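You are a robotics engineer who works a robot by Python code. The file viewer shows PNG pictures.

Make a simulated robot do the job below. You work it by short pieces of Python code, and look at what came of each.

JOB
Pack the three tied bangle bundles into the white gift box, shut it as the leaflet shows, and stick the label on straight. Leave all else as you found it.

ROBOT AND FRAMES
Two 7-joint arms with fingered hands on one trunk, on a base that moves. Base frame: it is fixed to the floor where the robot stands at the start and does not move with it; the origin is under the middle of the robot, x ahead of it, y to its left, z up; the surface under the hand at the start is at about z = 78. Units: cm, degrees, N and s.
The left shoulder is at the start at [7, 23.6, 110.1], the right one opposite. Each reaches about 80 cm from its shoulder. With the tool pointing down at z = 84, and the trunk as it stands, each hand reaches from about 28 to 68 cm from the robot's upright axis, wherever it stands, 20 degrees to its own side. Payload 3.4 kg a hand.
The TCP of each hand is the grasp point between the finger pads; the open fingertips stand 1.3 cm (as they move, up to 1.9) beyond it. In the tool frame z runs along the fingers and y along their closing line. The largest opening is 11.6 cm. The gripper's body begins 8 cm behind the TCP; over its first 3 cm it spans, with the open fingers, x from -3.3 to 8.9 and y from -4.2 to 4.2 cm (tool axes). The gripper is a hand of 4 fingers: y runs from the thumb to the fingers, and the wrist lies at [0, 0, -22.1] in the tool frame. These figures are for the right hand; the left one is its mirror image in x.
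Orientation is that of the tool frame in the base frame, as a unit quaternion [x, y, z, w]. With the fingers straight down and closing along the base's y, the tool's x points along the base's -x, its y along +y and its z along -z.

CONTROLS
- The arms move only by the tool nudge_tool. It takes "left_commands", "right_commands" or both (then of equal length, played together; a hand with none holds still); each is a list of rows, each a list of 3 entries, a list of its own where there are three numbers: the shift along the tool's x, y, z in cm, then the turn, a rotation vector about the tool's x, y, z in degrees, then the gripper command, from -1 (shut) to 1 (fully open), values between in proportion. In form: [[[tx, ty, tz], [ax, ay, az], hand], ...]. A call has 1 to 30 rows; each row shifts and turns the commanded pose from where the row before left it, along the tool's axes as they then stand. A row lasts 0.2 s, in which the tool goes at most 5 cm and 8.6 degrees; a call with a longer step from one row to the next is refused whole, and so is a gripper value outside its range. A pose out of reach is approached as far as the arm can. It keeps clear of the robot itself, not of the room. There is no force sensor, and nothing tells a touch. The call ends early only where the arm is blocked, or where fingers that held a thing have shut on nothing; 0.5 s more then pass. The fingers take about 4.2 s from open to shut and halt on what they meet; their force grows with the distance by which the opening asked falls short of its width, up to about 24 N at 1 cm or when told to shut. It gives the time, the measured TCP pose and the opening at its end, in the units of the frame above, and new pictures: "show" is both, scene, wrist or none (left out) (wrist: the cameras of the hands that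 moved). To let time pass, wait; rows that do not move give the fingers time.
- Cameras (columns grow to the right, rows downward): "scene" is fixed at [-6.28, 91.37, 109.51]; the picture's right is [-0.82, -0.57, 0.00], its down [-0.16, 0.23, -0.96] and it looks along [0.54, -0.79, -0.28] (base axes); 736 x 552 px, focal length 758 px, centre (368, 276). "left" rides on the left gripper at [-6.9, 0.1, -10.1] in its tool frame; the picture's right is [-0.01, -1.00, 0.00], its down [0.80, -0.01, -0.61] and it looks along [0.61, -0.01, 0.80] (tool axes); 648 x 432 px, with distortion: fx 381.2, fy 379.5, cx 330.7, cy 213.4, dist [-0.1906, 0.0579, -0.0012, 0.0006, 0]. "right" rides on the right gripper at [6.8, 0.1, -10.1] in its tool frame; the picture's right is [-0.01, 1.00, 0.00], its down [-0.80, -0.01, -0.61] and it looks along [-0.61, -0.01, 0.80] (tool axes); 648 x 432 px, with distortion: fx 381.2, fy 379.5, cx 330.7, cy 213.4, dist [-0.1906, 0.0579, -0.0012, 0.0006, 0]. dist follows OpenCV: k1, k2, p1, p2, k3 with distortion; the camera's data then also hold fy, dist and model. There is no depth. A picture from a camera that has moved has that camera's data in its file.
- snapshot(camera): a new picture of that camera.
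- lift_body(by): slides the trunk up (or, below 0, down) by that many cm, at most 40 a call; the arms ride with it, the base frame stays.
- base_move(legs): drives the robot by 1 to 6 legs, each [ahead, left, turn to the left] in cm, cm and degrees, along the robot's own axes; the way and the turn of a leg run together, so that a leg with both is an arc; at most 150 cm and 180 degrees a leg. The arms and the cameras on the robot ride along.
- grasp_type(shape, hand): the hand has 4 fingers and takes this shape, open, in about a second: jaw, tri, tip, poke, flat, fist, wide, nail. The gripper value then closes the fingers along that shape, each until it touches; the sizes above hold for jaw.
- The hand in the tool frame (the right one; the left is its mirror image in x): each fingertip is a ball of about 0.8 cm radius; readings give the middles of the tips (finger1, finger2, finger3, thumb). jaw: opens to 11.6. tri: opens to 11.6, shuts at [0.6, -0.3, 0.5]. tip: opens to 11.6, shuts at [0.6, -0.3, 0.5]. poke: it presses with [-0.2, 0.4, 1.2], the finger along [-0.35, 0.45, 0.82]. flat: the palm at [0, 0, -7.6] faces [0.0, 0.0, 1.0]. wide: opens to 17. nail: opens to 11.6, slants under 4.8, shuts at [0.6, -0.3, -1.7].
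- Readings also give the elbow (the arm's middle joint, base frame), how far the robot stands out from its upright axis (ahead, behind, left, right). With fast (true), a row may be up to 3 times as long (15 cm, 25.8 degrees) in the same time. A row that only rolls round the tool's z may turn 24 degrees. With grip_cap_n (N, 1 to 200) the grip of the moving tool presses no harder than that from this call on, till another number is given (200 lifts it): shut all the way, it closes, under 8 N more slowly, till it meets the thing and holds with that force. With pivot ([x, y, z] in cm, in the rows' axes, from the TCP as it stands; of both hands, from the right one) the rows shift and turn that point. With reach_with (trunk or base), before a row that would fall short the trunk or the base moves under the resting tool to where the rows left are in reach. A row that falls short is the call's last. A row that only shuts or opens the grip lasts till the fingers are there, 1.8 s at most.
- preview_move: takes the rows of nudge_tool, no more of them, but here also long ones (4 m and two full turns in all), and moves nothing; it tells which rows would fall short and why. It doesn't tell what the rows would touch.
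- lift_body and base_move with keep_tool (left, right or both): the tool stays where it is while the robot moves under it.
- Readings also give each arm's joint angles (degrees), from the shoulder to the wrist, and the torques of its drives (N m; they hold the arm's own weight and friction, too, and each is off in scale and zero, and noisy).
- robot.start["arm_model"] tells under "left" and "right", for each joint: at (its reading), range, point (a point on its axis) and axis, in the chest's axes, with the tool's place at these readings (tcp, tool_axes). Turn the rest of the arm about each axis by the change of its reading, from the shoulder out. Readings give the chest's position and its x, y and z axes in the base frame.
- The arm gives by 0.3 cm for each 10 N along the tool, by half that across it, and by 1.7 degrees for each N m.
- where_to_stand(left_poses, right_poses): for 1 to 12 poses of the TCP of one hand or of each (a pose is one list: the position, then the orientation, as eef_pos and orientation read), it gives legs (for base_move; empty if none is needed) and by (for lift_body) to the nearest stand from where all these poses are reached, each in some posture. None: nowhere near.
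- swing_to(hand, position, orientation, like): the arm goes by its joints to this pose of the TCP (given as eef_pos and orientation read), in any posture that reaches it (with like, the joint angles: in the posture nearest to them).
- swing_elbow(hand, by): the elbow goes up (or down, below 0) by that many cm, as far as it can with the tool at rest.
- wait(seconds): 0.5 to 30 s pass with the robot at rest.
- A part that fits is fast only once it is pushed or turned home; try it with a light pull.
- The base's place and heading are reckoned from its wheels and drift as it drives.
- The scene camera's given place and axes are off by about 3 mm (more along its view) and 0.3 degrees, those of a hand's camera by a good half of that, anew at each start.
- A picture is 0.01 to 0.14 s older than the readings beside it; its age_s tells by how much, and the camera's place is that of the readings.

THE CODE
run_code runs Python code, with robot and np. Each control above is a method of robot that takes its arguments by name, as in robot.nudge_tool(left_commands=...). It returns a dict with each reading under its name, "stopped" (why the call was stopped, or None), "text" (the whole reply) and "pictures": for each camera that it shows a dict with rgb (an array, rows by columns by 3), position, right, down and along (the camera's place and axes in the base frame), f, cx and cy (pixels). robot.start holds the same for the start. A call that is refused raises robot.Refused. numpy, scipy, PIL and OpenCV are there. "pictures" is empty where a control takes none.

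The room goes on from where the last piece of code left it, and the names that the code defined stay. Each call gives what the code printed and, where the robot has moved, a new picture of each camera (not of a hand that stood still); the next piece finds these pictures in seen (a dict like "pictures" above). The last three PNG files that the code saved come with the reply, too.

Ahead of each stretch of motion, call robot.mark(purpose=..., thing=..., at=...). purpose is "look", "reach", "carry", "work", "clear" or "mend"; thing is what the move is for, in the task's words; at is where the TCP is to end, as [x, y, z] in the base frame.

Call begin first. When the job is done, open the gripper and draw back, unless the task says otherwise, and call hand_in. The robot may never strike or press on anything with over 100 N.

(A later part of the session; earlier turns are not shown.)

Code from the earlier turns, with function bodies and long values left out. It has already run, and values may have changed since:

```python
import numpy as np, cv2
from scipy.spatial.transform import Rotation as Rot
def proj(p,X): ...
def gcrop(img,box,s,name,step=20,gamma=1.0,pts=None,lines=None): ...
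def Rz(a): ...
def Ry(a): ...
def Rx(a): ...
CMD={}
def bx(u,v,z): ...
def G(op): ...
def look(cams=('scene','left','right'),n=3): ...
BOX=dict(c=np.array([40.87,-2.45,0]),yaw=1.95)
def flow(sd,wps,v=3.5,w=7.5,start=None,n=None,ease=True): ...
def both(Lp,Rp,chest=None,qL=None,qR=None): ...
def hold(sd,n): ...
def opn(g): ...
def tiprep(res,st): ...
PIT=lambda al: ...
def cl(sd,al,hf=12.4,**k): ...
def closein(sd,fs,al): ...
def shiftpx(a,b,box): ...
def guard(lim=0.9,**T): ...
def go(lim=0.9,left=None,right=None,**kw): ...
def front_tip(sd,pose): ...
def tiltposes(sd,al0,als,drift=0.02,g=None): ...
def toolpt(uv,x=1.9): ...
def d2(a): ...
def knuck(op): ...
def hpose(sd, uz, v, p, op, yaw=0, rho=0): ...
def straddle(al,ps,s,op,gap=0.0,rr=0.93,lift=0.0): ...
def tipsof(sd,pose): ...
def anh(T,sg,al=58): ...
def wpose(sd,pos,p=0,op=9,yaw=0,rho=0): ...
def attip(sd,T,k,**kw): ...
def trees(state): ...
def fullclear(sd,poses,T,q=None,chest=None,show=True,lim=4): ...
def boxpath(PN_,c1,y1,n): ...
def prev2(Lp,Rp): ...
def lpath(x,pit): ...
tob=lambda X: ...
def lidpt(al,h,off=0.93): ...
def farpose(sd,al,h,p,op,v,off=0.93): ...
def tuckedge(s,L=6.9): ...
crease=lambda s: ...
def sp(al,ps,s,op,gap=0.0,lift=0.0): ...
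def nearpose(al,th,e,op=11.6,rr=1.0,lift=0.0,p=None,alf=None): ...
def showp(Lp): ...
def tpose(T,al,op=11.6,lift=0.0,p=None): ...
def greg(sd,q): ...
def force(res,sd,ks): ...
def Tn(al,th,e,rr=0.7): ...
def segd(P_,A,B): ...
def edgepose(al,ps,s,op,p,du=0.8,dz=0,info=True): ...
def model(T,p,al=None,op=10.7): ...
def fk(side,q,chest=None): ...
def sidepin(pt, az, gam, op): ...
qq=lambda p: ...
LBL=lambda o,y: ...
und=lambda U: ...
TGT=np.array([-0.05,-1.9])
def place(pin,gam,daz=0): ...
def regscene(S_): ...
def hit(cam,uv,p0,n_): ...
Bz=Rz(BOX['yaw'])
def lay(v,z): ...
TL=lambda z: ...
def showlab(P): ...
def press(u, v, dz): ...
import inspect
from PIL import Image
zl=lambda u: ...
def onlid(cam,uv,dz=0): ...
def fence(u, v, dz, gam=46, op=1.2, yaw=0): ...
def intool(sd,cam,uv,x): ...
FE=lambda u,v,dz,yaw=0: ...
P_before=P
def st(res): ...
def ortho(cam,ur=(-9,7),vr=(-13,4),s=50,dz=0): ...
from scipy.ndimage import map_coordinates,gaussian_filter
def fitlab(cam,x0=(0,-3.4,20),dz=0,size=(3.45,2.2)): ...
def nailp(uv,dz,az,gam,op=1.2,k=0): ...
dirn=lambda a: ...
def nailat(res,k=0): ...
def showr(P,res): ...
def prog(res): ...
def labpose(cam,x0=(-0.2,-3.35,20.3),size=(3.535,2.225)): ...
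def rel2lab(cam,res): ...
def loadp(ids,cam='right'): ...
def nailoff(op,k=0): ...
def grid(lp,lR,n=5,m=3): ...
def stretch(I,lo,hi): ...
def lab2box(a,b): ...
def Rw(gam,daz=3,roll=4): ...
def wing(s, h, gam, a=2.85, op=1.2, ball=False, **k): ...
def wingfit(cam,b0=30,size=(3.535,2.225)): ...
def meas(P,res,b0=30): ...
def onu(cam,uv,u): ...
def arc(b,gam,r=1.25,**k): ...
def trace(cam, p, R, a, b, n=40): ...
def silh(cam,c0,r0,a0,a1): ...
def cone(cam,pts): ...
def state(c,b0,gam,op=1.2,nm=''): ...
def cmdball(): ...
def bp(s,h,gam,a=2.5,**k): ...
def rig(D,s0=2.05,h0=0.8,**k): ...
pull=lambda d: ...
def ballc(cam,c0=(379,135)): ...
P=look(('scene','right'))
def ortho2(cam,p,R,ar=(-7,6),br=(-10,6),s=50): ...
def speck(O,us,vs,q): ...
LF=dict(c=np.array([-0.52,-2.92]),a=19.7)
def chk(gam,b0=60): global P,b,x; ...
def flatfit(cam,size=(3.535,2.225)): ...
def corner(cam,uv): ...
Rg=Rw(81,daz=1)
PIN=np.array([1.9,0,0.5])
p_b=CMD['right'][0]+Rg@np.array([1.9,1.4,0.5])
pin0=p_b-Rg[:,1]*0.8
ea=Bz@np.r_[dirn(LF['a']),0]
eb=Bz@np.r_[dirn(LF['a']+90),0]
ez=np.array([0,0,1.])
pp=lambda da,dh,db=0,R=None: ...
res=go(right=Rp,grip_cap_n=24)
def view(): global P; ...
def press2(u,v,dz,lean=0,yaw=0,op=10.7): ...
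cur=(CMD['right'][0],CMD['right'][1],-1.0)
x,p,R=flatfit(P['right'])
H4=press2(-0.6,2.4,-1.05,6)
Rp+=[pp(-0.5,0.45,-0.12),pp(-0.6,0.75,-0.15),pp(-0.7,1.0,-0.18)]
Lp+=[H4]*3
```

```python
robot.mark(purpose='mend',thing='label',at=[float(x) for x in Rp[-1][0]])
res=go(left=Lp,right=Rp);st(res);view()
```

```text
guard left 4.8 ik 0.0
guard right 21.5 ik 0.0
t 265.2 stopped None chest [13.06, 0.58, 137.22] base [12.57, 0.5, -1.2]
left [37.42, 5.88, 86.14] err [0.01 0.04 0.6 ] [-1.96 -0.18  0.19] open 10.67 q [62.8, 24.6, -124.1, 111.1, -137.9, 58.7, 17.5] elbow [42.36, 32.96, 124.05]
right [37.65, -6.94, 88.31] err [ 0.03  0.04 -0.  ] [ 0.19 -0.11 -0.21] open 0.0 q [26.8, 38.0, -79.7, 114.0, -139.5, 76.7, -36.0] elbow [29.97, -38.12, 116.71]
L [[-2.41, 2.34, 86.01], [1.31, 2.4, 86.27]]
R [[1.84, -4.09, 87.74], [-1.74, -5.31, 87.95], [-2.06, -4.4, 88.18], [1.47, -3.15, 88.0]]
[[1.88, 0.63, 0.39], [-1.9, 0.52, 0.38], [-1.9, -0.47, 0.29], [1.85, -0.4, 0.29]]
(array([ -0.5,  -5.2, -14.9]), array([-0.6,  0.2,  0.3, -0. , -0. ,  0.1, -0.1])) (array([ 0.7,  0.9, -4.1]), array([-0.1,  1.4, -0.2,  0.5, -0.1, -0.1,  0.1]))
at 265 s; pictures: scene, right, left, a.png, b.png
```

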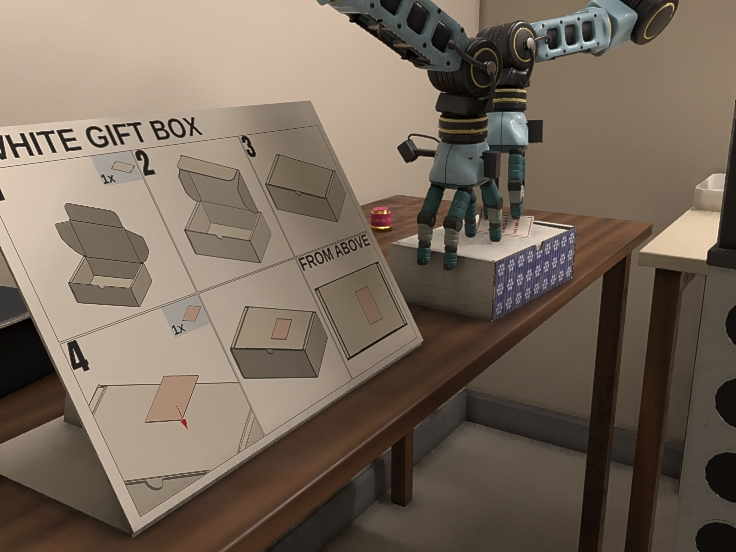

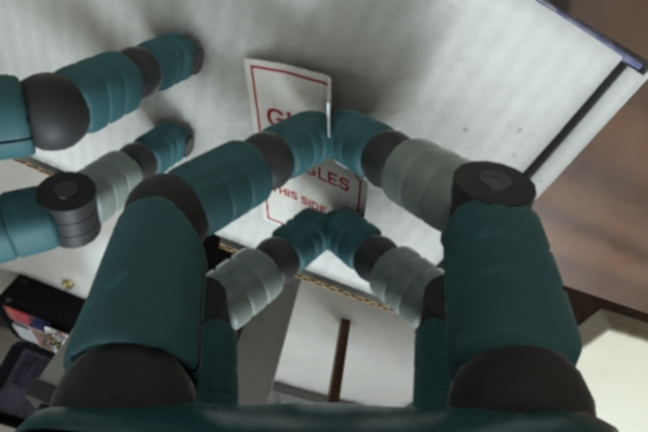

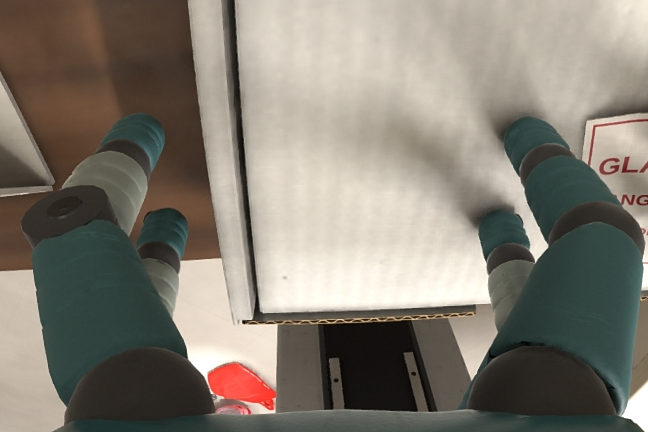

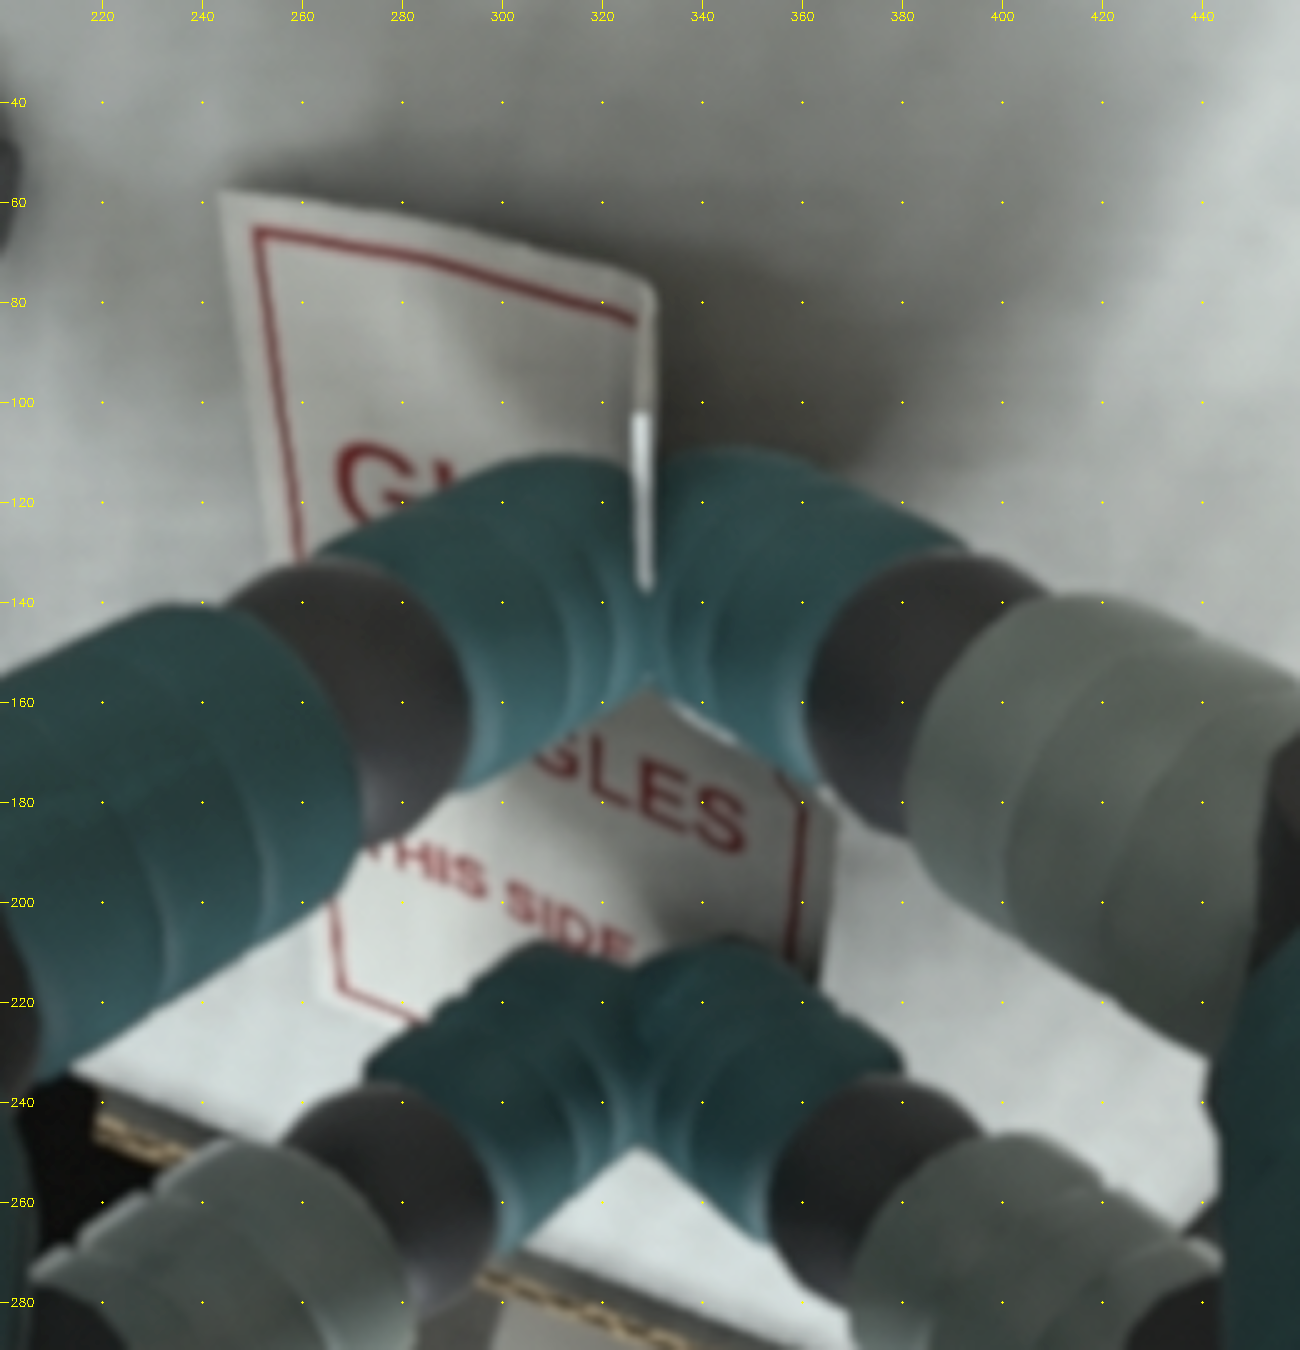

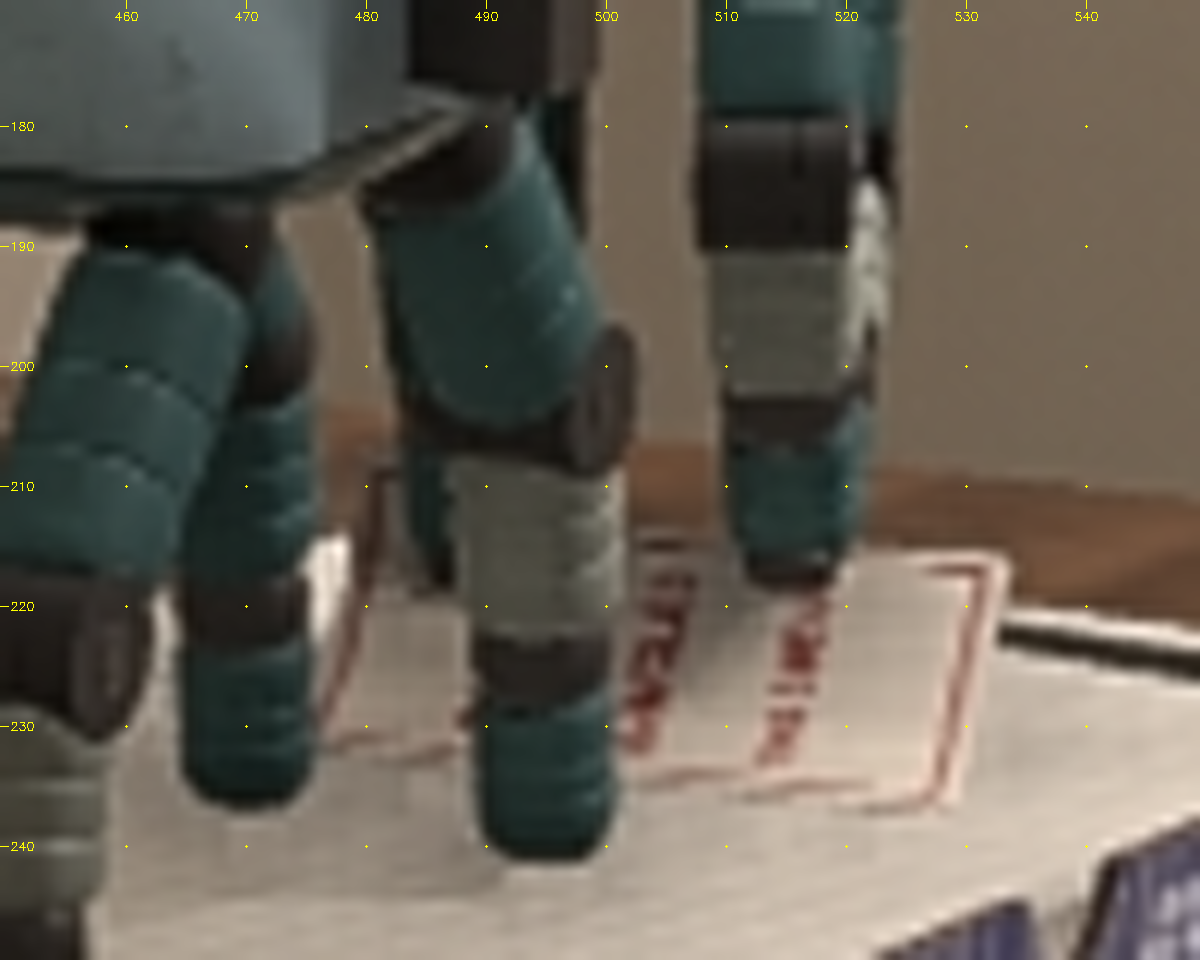

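```python
O0,us,vs=ortho(P_before['right'],(-10,9),(-14,6),40);O1,_,_=ortho(P['right'],(-10,9),(-14,6),40)
Image.fromarray(np.hstack([O0,O1])).save('a.png')
def edgefit(cam,p0,p1,w=1.2,sign=-1,n=60,dz=0):
    # strongest bright->dark step across the line p0-p1 (box coordinates), towards its right-hand side
    p0=np.array(p0,float);p1=np.array(p1,float);t=(p1-p0)/np.linalg.norm(p1-p0);nn=np.array([t[1],-t[0]]);g=cam['rgb'].astype(float).mean(2);s=np.arange(-w,w,0.01);out=[]
    for q in np.linspace(p0,p1,n):
        Q=q+s[:,None]*nn;uv=proj(cam,bx(0,0,0)+np.c_[Q,zl(Q[:,0])+dz]@Bz.T);v=map_coordinates(g,[uv[:,1],uv[:,0]],order=1);d=sign*np.gradient(gaussian_filter(v,3));k=d.argmax();out.append(Q[k])
    out=np.array(out);a=(out-p0)@t;b=(out-p0)@nn;best=None
    for i in range(0,n,3):
        for j in range(i+8,n,3):
            m=(b[j]-b[i])/(a[j]-a[i]);inl=abs(b-b[i]-m*(a-a[i]))<0.04
            if abs(m)<0.15 and (best is None or inl.sum()>best.sum()):best=inl
    m,c=np.polyfit(a[best],b[best],1);A=p0+c*nn;d=t+m*nn;return A,d/np.linalg.norm(d),int(best.sum())
for nm,c in (('before',P_before['right']),('now',P['right'])):
    A,d,n=edgefit(c,(2.2,-10.9),(5.4,-10.9));print(nm,'right edge',A.round(2),np.degrees(np.arctan2(d[1],d[0])).round(2),n)
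    A,d,n=edgefit(c,(-7.4,-1),(-7.4,-8.5),w=0.9);print(nm,'front edge',A.round(2),(np.degrees(np.arctan2(d[1],d[0]))+90).round(2),n)
for nm,c in (('before',loadp((735,736,737),'left')),('now',P['left'])):
    A,d,n=edgefit(c,(4,11.3),(-6.5,11.5),w=1.0);print(nm,'left edge',A.round(2),np.degrees(np.arctan2(-d[1],-d[0])).round(2),n)
    A,d,n=edgefit(c,(-7.2,10.5),(-7.2,1.5),w=0.7);print(nm,'front edge',A.round(2),(np.degrees(np.arctan2(d[1],d[0]))+90).round(2),n)
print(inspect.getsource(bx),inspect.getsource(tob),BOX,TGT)
```

```text
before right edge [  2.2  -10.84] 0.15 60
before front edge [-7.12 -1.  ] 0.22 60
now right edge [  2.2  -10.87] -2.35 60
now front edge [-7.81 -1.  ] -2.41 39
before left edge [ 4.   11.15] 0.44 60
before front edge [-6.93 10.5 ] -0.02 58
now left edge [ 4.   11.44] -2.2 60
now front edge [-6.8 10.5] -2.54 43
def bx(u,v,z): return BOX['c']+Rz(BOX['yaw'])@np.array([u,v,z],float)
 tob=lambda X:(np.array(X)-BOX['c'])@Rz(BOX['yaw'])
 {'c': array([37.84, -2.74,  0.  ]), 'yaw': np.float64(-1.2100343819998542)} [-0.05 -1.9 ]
at 265 s; pictures: a.png
```

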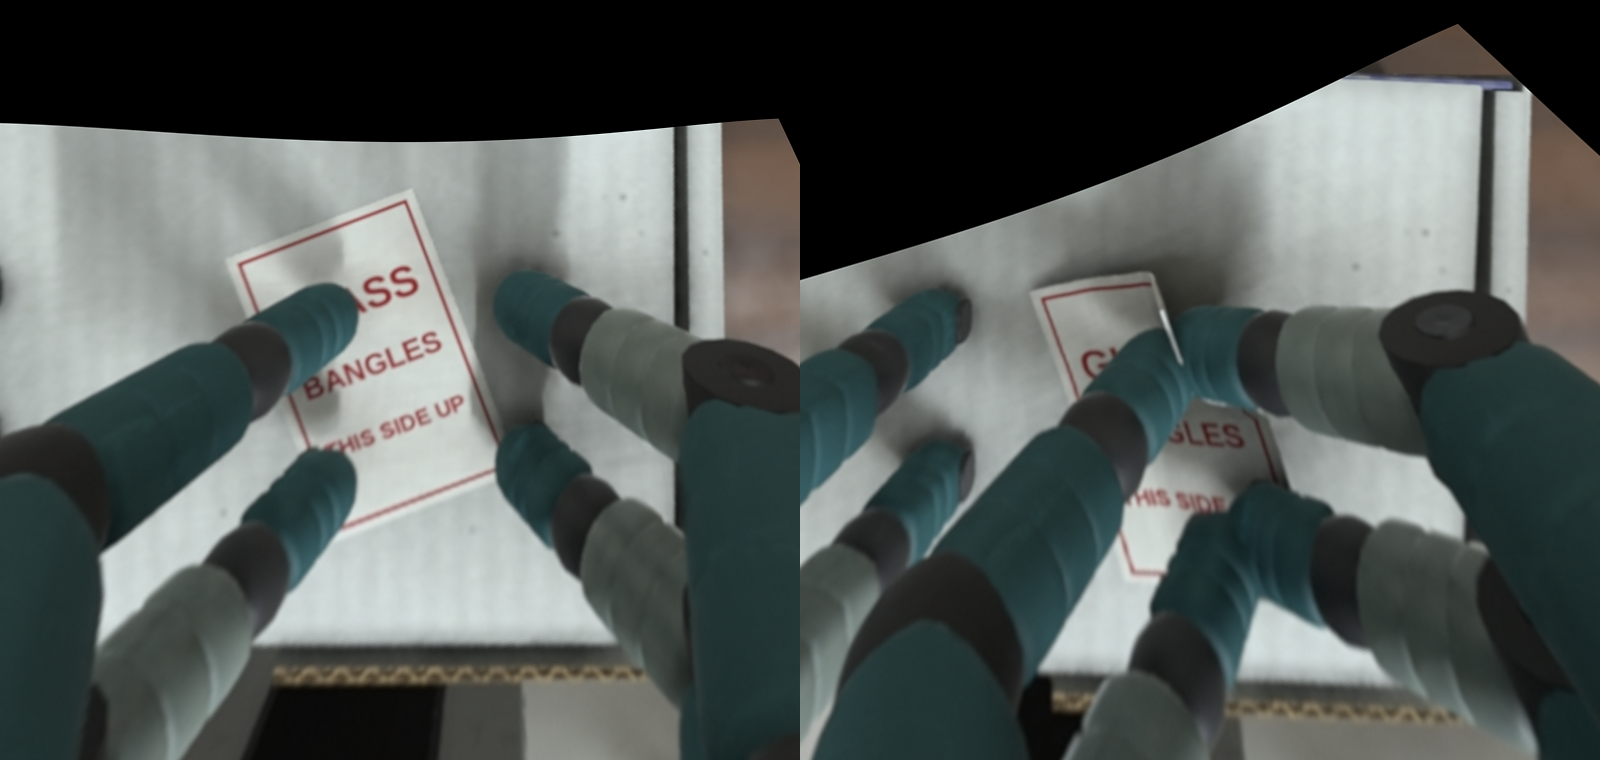

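```python
BOX_old=dict(BOX);BOX=dict(c=bx(-0.5,0.29,0),yaw=BOX['yaw']-2.4);Bz=Rz(BOX['yaw']);print(BOX)
def Rp_(gam,az=90,roll=4):
    ax=np.r_[dirn(az),0];return Bz@Ry(-1.2)@Rot.from_rotvec(ax*np.radians(roll)).as_matrix()@sidepin((0,0,0),az,gam,1.2)[1]
# hinge direction of the label in the tool frame, as gripped
hx=Rg.T@(Rz(BOX_old['yaw'])@Ry(-1.2)@np.r_[dirn(19.6),0]);print(hx.round(3))
def lay(u,v,h,gam,yaw=0,pit=0):
    # pinch point at (u,v,h); label's long axis along the box's depth
    R0=sidepin((0,0,0),90,gam,1.2)[1];a=np.degrees(np.arctan2(hx[2],hx[0]))+pit
    R=Bz@Ry(-1.2)@Rz(yaw)@R0@Ry(a);return bx(u,v,zl(u)+h)-R@PIN,R,-1.0
q=lay(2.5,-2.6,3.9,55);print((Bz.T@q[1]@hx).round(3),tob(CMD['right'][0]+Rg@PIN).round(2))
Rp=flow('right',[lay(2.6,-4.2,3.2,70,17),lay(2.55,-3.4,4.0,60,9),q],v=0.8,w=5)
print(len(Rp),prev2(hold('left',len(Rp)),Rp));both(hold('left',len(Rp)),Rp)
robot.mark(purpose='mend',thing='label',at=[float(x) for x in q[0]])
res=go(right=Rp);st(res);view()
```

```text
{'c': array([37.34, -2.44,  0.  ]), 'yaw': np.float64(-3.610034381999854)}
[ 1.    0.01 -0.07]
[ 1.   -0.01  0.02] [ 2.25 -3.71 87.72]
every row is in reach
9 True
hand-hand [2.6 3.2 3.9 4.3 4.3 4.1 3.8 3.6 3.4]
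guard right 22.3 ik 0.0
t 267.6 stopped None chest [13.03, 0.57, 137.22] base [12.57, 0.5, -1.2]
left [37.4, 5.88, 86.17] err [-0.01  0.04  0.63] [-2.08 -0.18  0.19] open 10.79 q [62.8, 24.7, -124.1, 111.2, -137.8, 58.6, 17.4] elbow [42.74, 32.74, 124.22]
right [37.84, -5.37, 89.88] err [ 0.05  0.06 -0.05] [ 0.23 -0.02  0.12] open 0.0 q [14.3, 52.0, -69.7, 117.0, -126.2, 43.2, -36.0] elbow [24.74, -43.13, 119.22]
L [[-2.01, 1.97, 86.05], [1.72, 2.15, 86.24]]
R [[2.54, -3.11, 89.13], [-1.23, -3.19, 89.34], [-1.24, -2.43, 89.99], [2.51, -2.32, 89.8]]
[[1.88, 0.63, 0.39], [-1.9, 0.52, 0.38], [-1.9, -0.47, 0.29], [1.85, -0.4, 0.29]]
(array([  0.2,  -5.9, -16.7]), array([-0.3,  0.6,  0.2, -0. ,  0. , -0. , -0.1])) (array([ 1.5,  1.9, -5.3]), array([-0.2,  0.8, -0.3,  0.2, -0.1, -0.1,  0.1]))
at 268 s; pictures: scene, right, a.png, b.png
```

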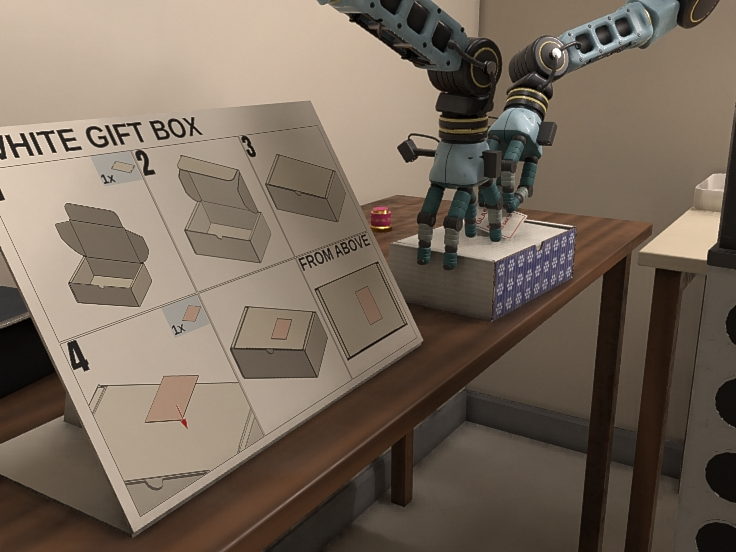

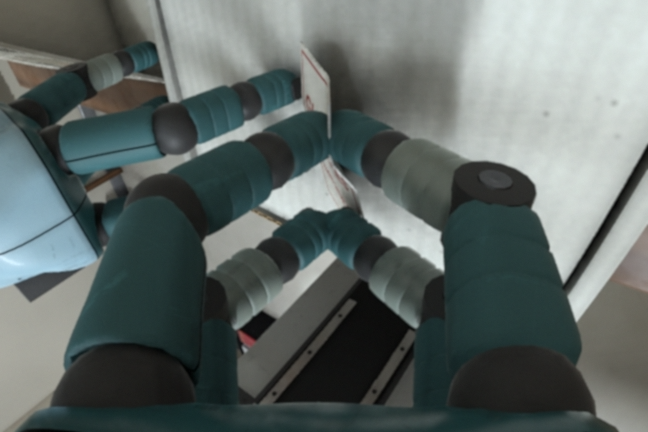

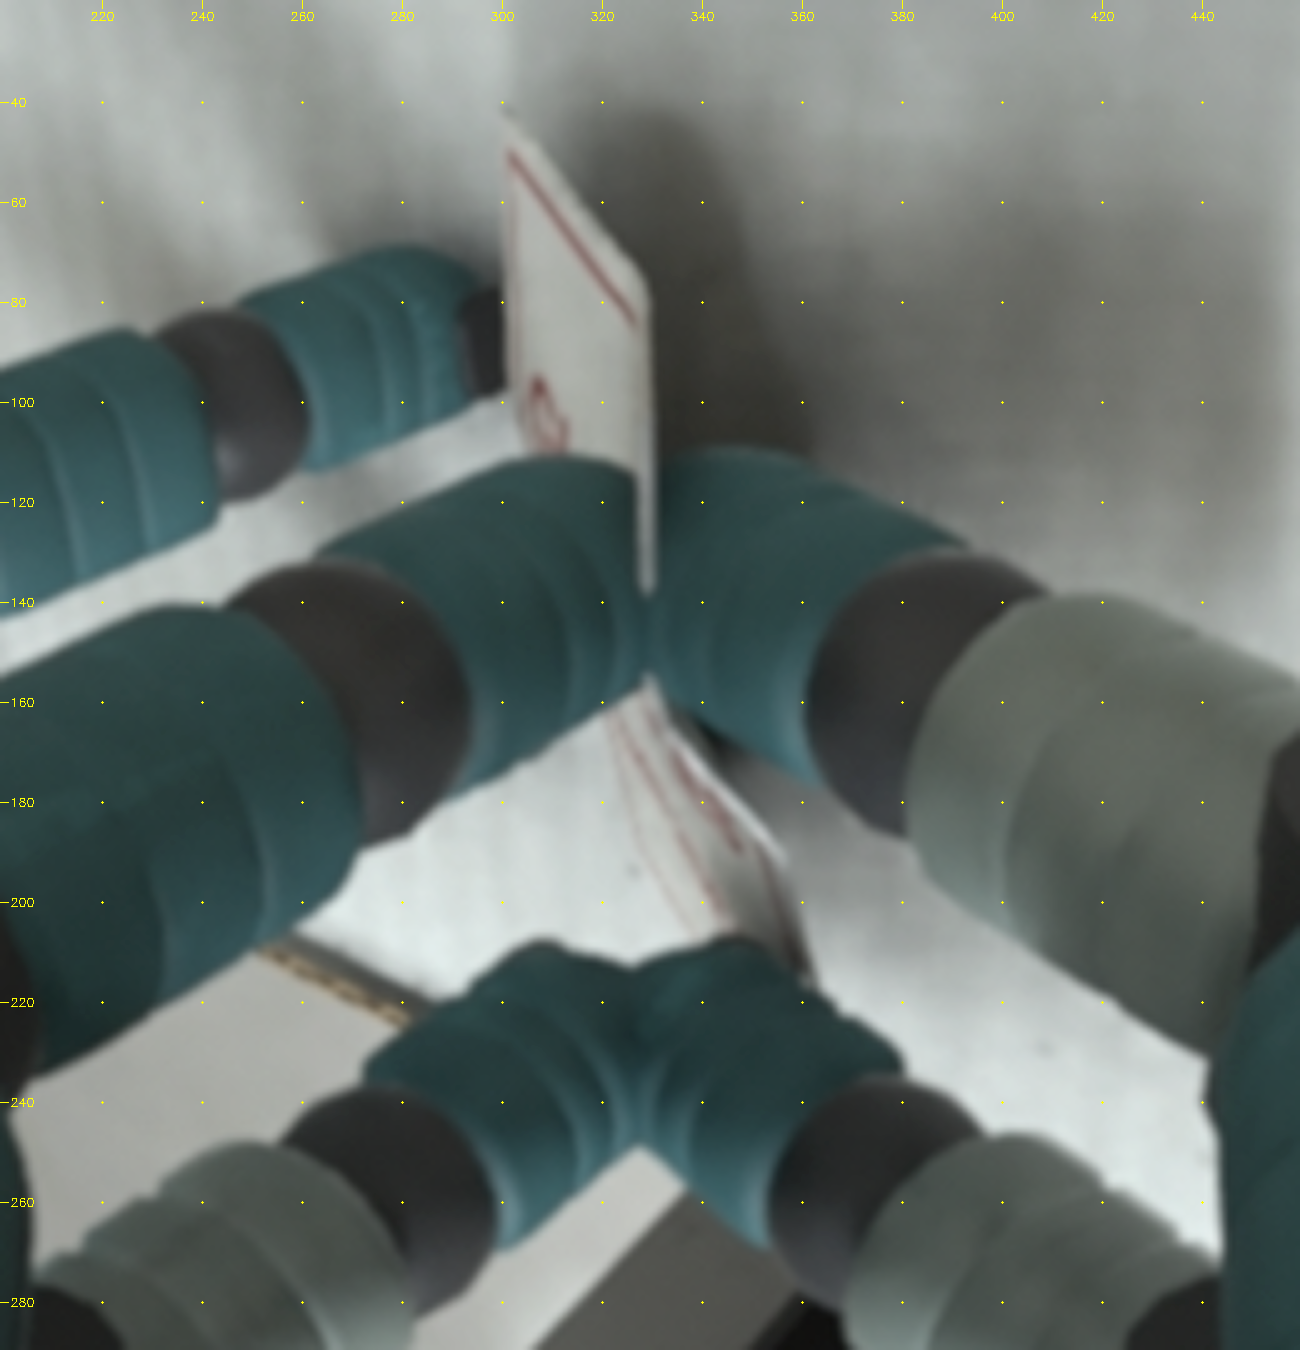

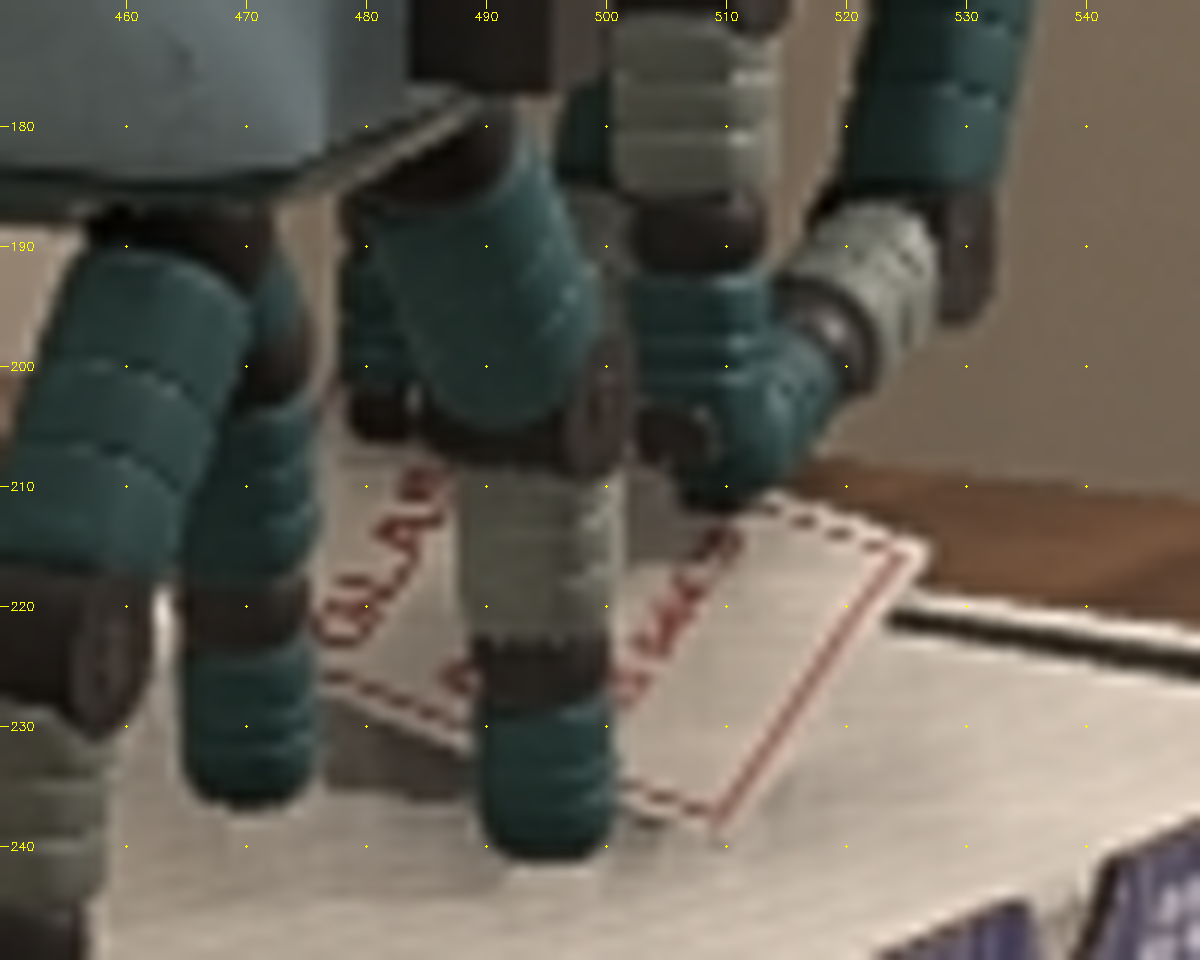

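```python
Rp=flow('right',[lay(2.5,-2.7,2.95,64),lay(2.5,-2.86,2.1,78)],v=0.4,w=4)
H5=(H4[0]+[0,0,0.55],H4[1],H4[2]);Lp=flow('left',[H5],n=len(Rp))
both(Lp,Rp);both([H5],[lay(2.5,-2.95,1.1,78)])
robot.mark(purpose='carry',thing='label',at=[float(x) for x in Rp[-1][0]])
res=go(left=Lp,right=Rp);st(res);view()
O1,_,_=ortho(P['right'],(-9,7),(-13,4),50);O2,_,_=ortho(P['left'],(-9,7),(-4,13),50);Image.fromarray(np.hstack([O2,O1])).save('c.png')
```

```text
hand-hand [3.4 3.3 3.  2.8 2.5 2.  1.6 1.5]
hand-hand [1.2]
guard left 8.7 ik 0.0
guard right 22.7 ik 0.0
t 269.7 stopped None chest [13.02, 0.63, 137.39] base [12.57, 0.5, -1.2]
left [37.55, 5.81, 86.29] err [ 0.14 -0.03  0.2 ] [-0.82 -0.19  0.2 ] open 10.56 q [62.9, 23.9, -124.0, 111.2, -137.0, 60.1, 17.6] elbow [42.5, 32.7, 124.26]
right [37.73, -5.42, 88.22] err [-0.05  0.04 -0.01] [ 0.21 -0.03  0.16] open 0.0 q [18.9, 38.0, -73.5, 115.1, -145.0, 73.0, -17.4] elbow [27.14, -38.05, 115.47]
L [[-1.88, 2.11, 86.14], [1.87, 2.27, 86.25]]
R [[2.44, -3.45, 87.61], [-1.34, -3.42, 87.83], [-1.34, -2.47, 88.13], [2.4, -2.47, 87.93]]
[[1.88, 0.63, 0.39], [-1.9, 0.52, 0.38], [-1.9, -0.47, 0.29], [1.85, -0.4, 0.29]]
(array([ 0.3, -1.9, -5.8]), array([-0.6,  0.6,  0.1,  0.2, -0.1,  0. , -0. ])) (array([ 0.8,  0.2, -3.3]), array([-1. ,  1.5, -0.1,  0.6, -0.1, -0.2,  0.1]))
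at 270 s; pictures: scene, right, a.png, b.png, c.png
```

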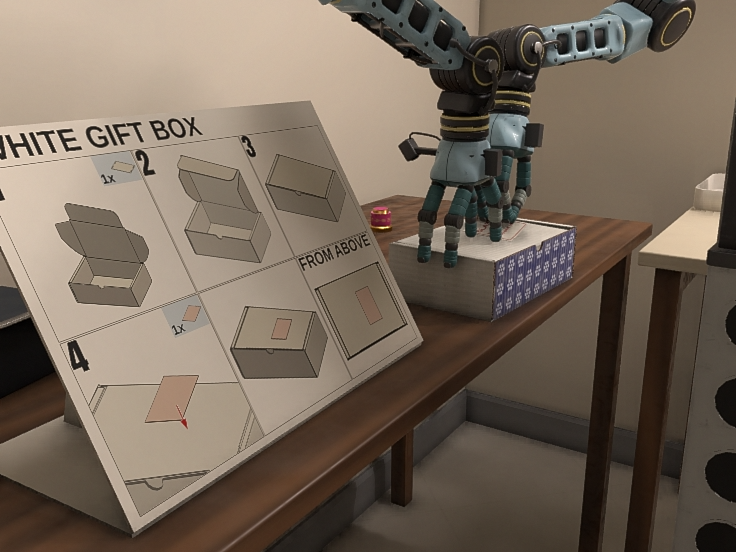

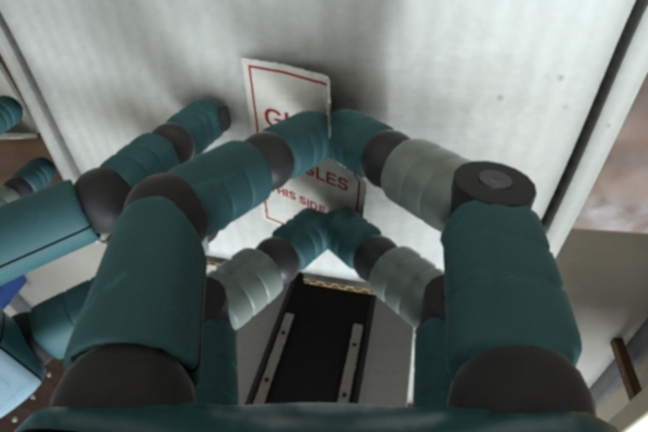

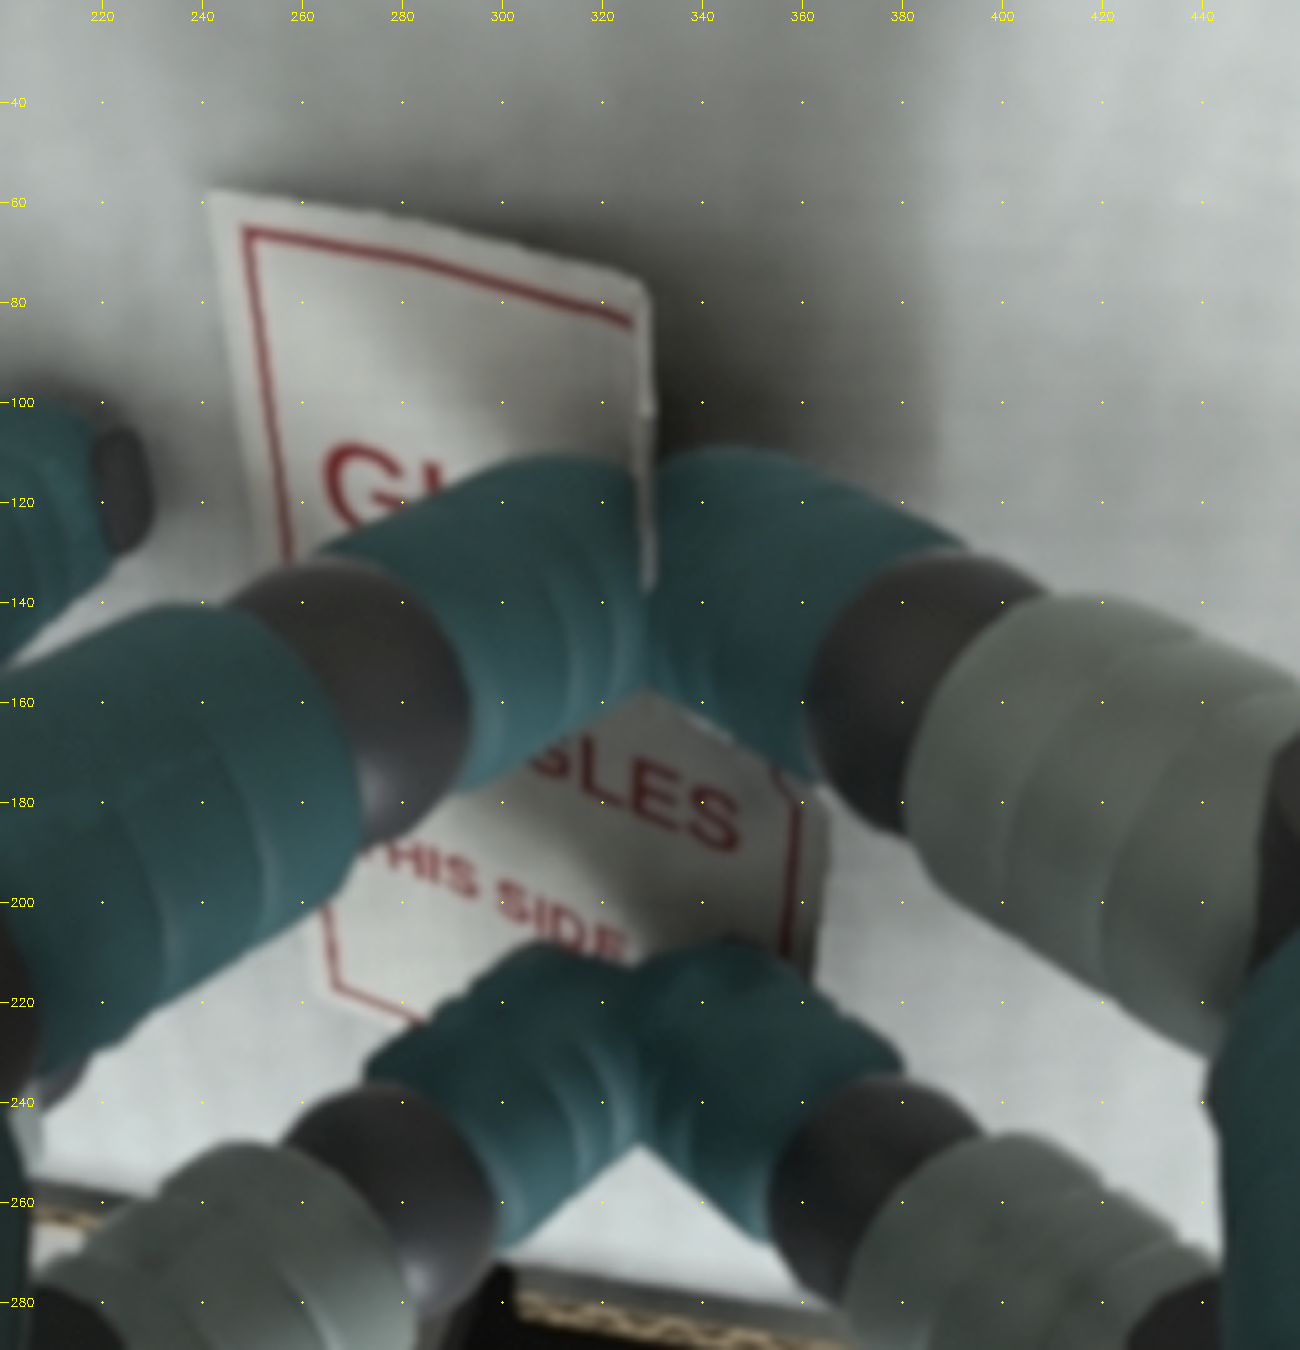

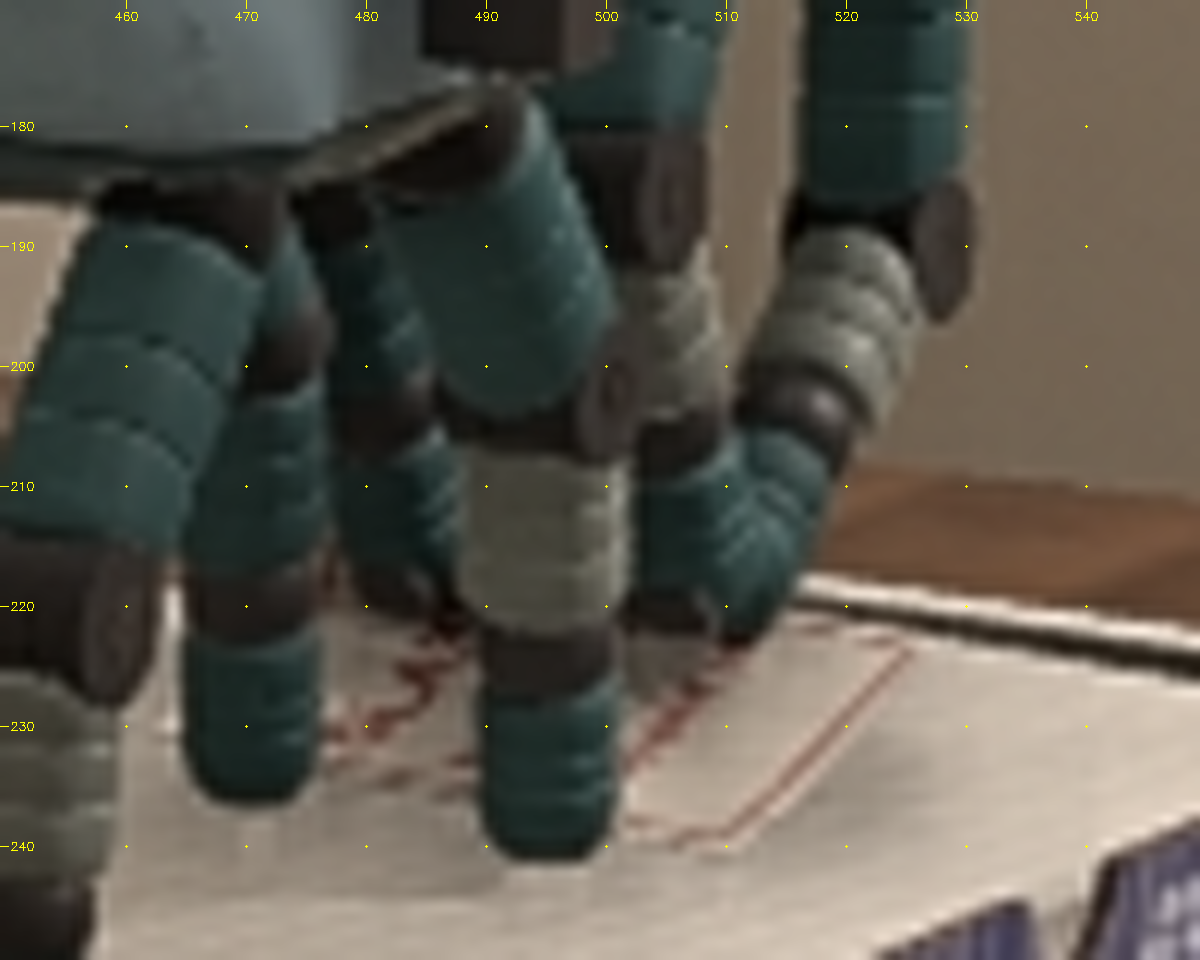

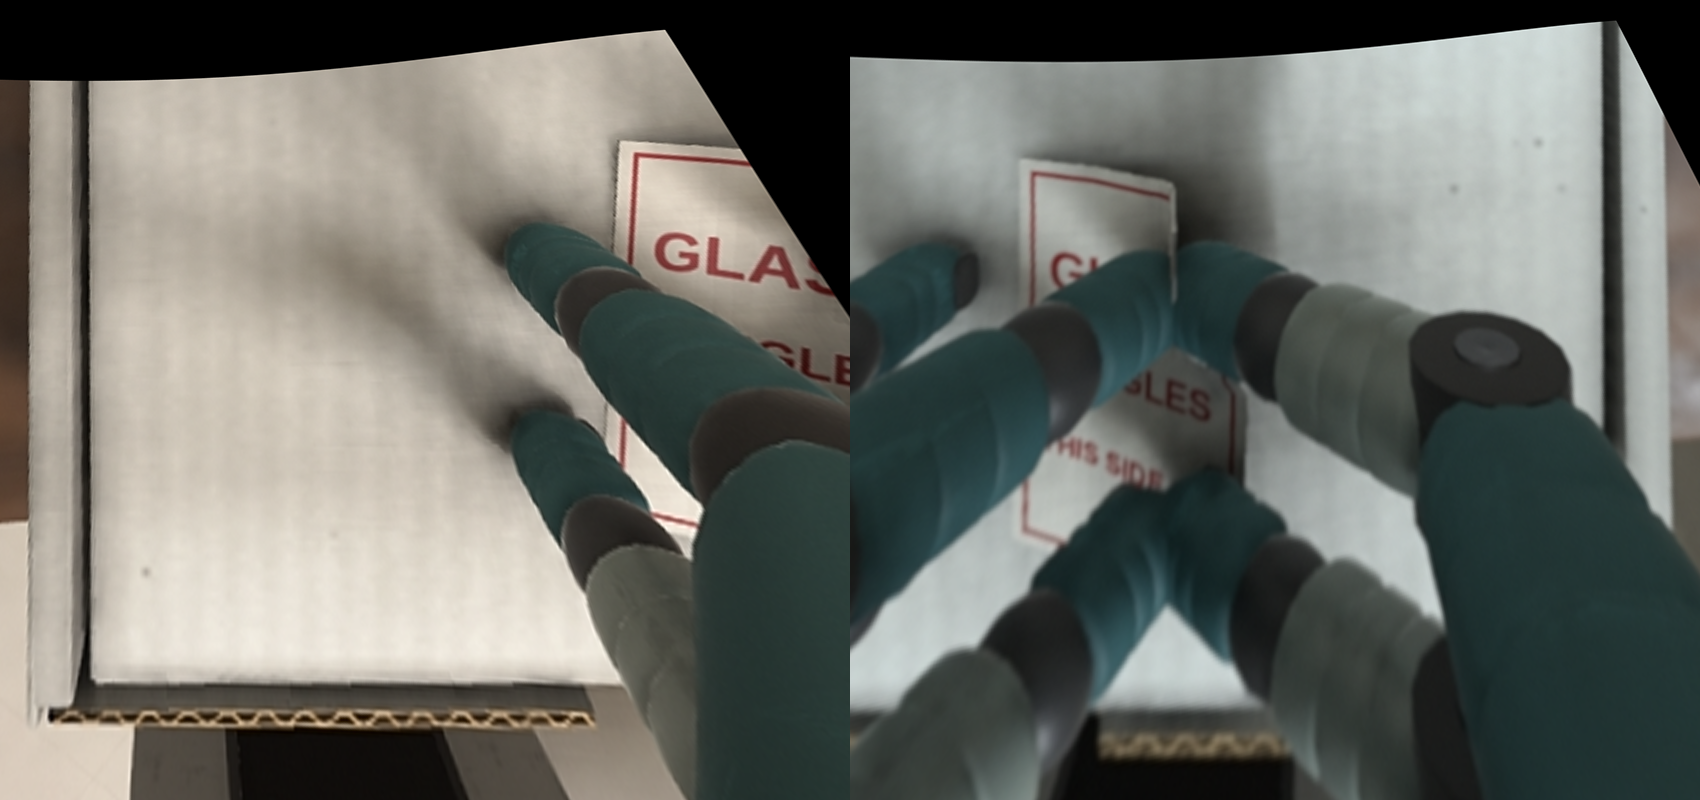

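```python
def redline(cam,us_,v0,w=0.5):
    I=cam['rgb'].astype(float);red=np.clip((I[...,0]-(I[...,1]+I[...,2])/2)/(I.mean(2)+20),0,None);s=np.arange(-w,w,0.01);out=[]
    for u in us_:
        uv=proj(cam,np.array([bx(u,v0+t,zl(u)+0.05) for t in s]));r=map_coordinates(red,[uv[:,1],uv[:,0]],order=1);r=r-np.median(r);w_=np.clip(r-0.5*r.max(),0,None)
        if r.max()>0.06: out.append((u,v0+w_@s/w_.sum()))
    return np.array(out)
def report():
    c=P['right'];A,d,n=edgefit(c,(1.5,-11.0),(6,-11.0));ar=np.degrees(np.arctan2(d[1],d[0]));print('right edge',A.round(2),ar.round(2),n)
    A,d,n=edgefit(c,(-7.2,3),(-7.2,-5),w=0.7);print('front edge',A.round(2),(np.degrees(np.arctan2(d[1],d[0]))+90).round(2),n)
    q=redline(c,np.arange(-3.3,3.4,0.3),0.4);print(q.round(2).tolist(),'angle',np.degrees(np.polyfit(q[:,0],q[:,1],1)[0]).round(2))
    c=P['left'];A,d,n=edgefit(c,(4,11.2),(-6.3,11.2),w=0.7);print('L: left edge',A.round(2),np.degrees(np.arctan2(-d[1],-d[0])).round(2),n)
    q=redline(c,np.arange(-3.3,3.7,0.3),0.4,0.35);print(q.round(2).tolist())
report()
```

```text
right edge [  1.5  -11.04] 0.11 45
front edge [-7.23  3.  ] 0.67 26
[[-3.3, 0.49], [-3.0, 0.47], [-2.7, 0.47], [0.9, 0.36], [1.2, 0.34], [1.5, -0.08], [1.8, -0.09], [2.1, 0.34], [2.4, 0.33], [2.7, 0.33], [3.0, 0.33], [3.3, 0.33]] angle -2.11
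L: left edge [ 4.   11.23] 0.21 60
[[-3.3, 0.06], [-3.0, 0.69], [-2.7, 0.14], [-2.1, 0.6], [-1.8, 0.59], [-1.5, 0.58], [1.8, 0.44], [2.1, 0.43], [2.4, 0.41], [2.7, 0.4], [3.0, 0.38], [3.3, 0.36], [3.6, 0.35]]
at 270 s; pictures: none, as the robot has not moved
```

```python
Rp=[lay(2.46,-2.9,2.1,78,1.0),lay(2.42,-2.93,1.95,78,1.8),lay(2.42,-2.95,1.7,78,1.8),lay(2.42,-2.96,1.55,78,1.8)]
robot.mark(purpose='carry',thing='label',at=[float(x) for x in lay(2.42,-2.96,1.05,78,1.8)[0]])
res=go(right=Rp);st(res);view();report()
O1,_,_=ortho(P['right'],(-9,7),(-13,4),50);O2,_,_=ortho(P['left'],(-9,7),(-4,13),50);Image.fromarray(np.hstack([O2,O1])).save('c.png')
```

```text
guard right 22.4 ik 0.0
t 271.0 stopped None chest [13.0, 0.65, 137.39] base [12.57, 0.5, -1.2]
left [37.55, 5.83, 86.34] err [ 0.14 -0.01  0.25] [-0.93 -0.08  0.08] open 10.91 q [63.0, 24.0, -124.0, 111.2, -137.0, 60.0, 17.5] elbow [42.5, 32.7, 124.26]
right [37.78, -5.51, 87.71] err [0.08 0.1  0.03] [-0.17 -0.08 -0.02] open 0.0 q [19.2, 37.6, -74.3, 113.9, -145.2, 72.6, -19.1] elbow [27.4, -38.08, 115.48]
L [[-1.9, 2.13, 86.21], [1.73, 2.13, 86.28]]
R [[2.51, -3.49, 87.11], [-1.27, -3.56, 87.32], [-1.3, -2.61, 87.61], [2.45, -2.51, 87.42]]
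[[1.88, 0.63, 0.39], [-1.9, 0.52, 0.38], [-1.9, -0.47, 0.29], [1.85, -0.4, 0.29]]
(array([ 0.2, -2.8, -7.5]), array([-0.5,  0.1,  0.3, -0.1,  0. ,  0. , -0.1])) (array([ 1. ,  1.1, -4.7]), array([-0.2,  1.2, -0.2,  0.4, -0.1, -0.1,  0.1]))
right edge [  1.5  -10.89] 0.23 40
front edge [-6.77  3.  ] 0.08 31
[[-3.3, 0.39], [-3.0, 0.39], [-2.7, 0.39], [-2.4, 0.39], [1.2, 0.37], [1.5, 0.35], [1.8, -0.08], [2.1, 0.37], [2.4, 0.37], [2.7, 0.39], [3.0, 0.4], [3.3, 0.4]] angle -0.49
L: left edge [ 4.   11.23] 0.19 60
[[-2.4, 0.51], [-2.1, 0.53], [-1.8, 0.54], [-1.5, 0.69], [1.8, 0.07], [2.1, 0.3], [2.4, 0.51], [2.7, 0.51], [3.0, 0.5], [3.3, 0.49], [3.6, 0.48]]
at 271 s; pictures: scene, right, left, a.png, b.png, c.png
```

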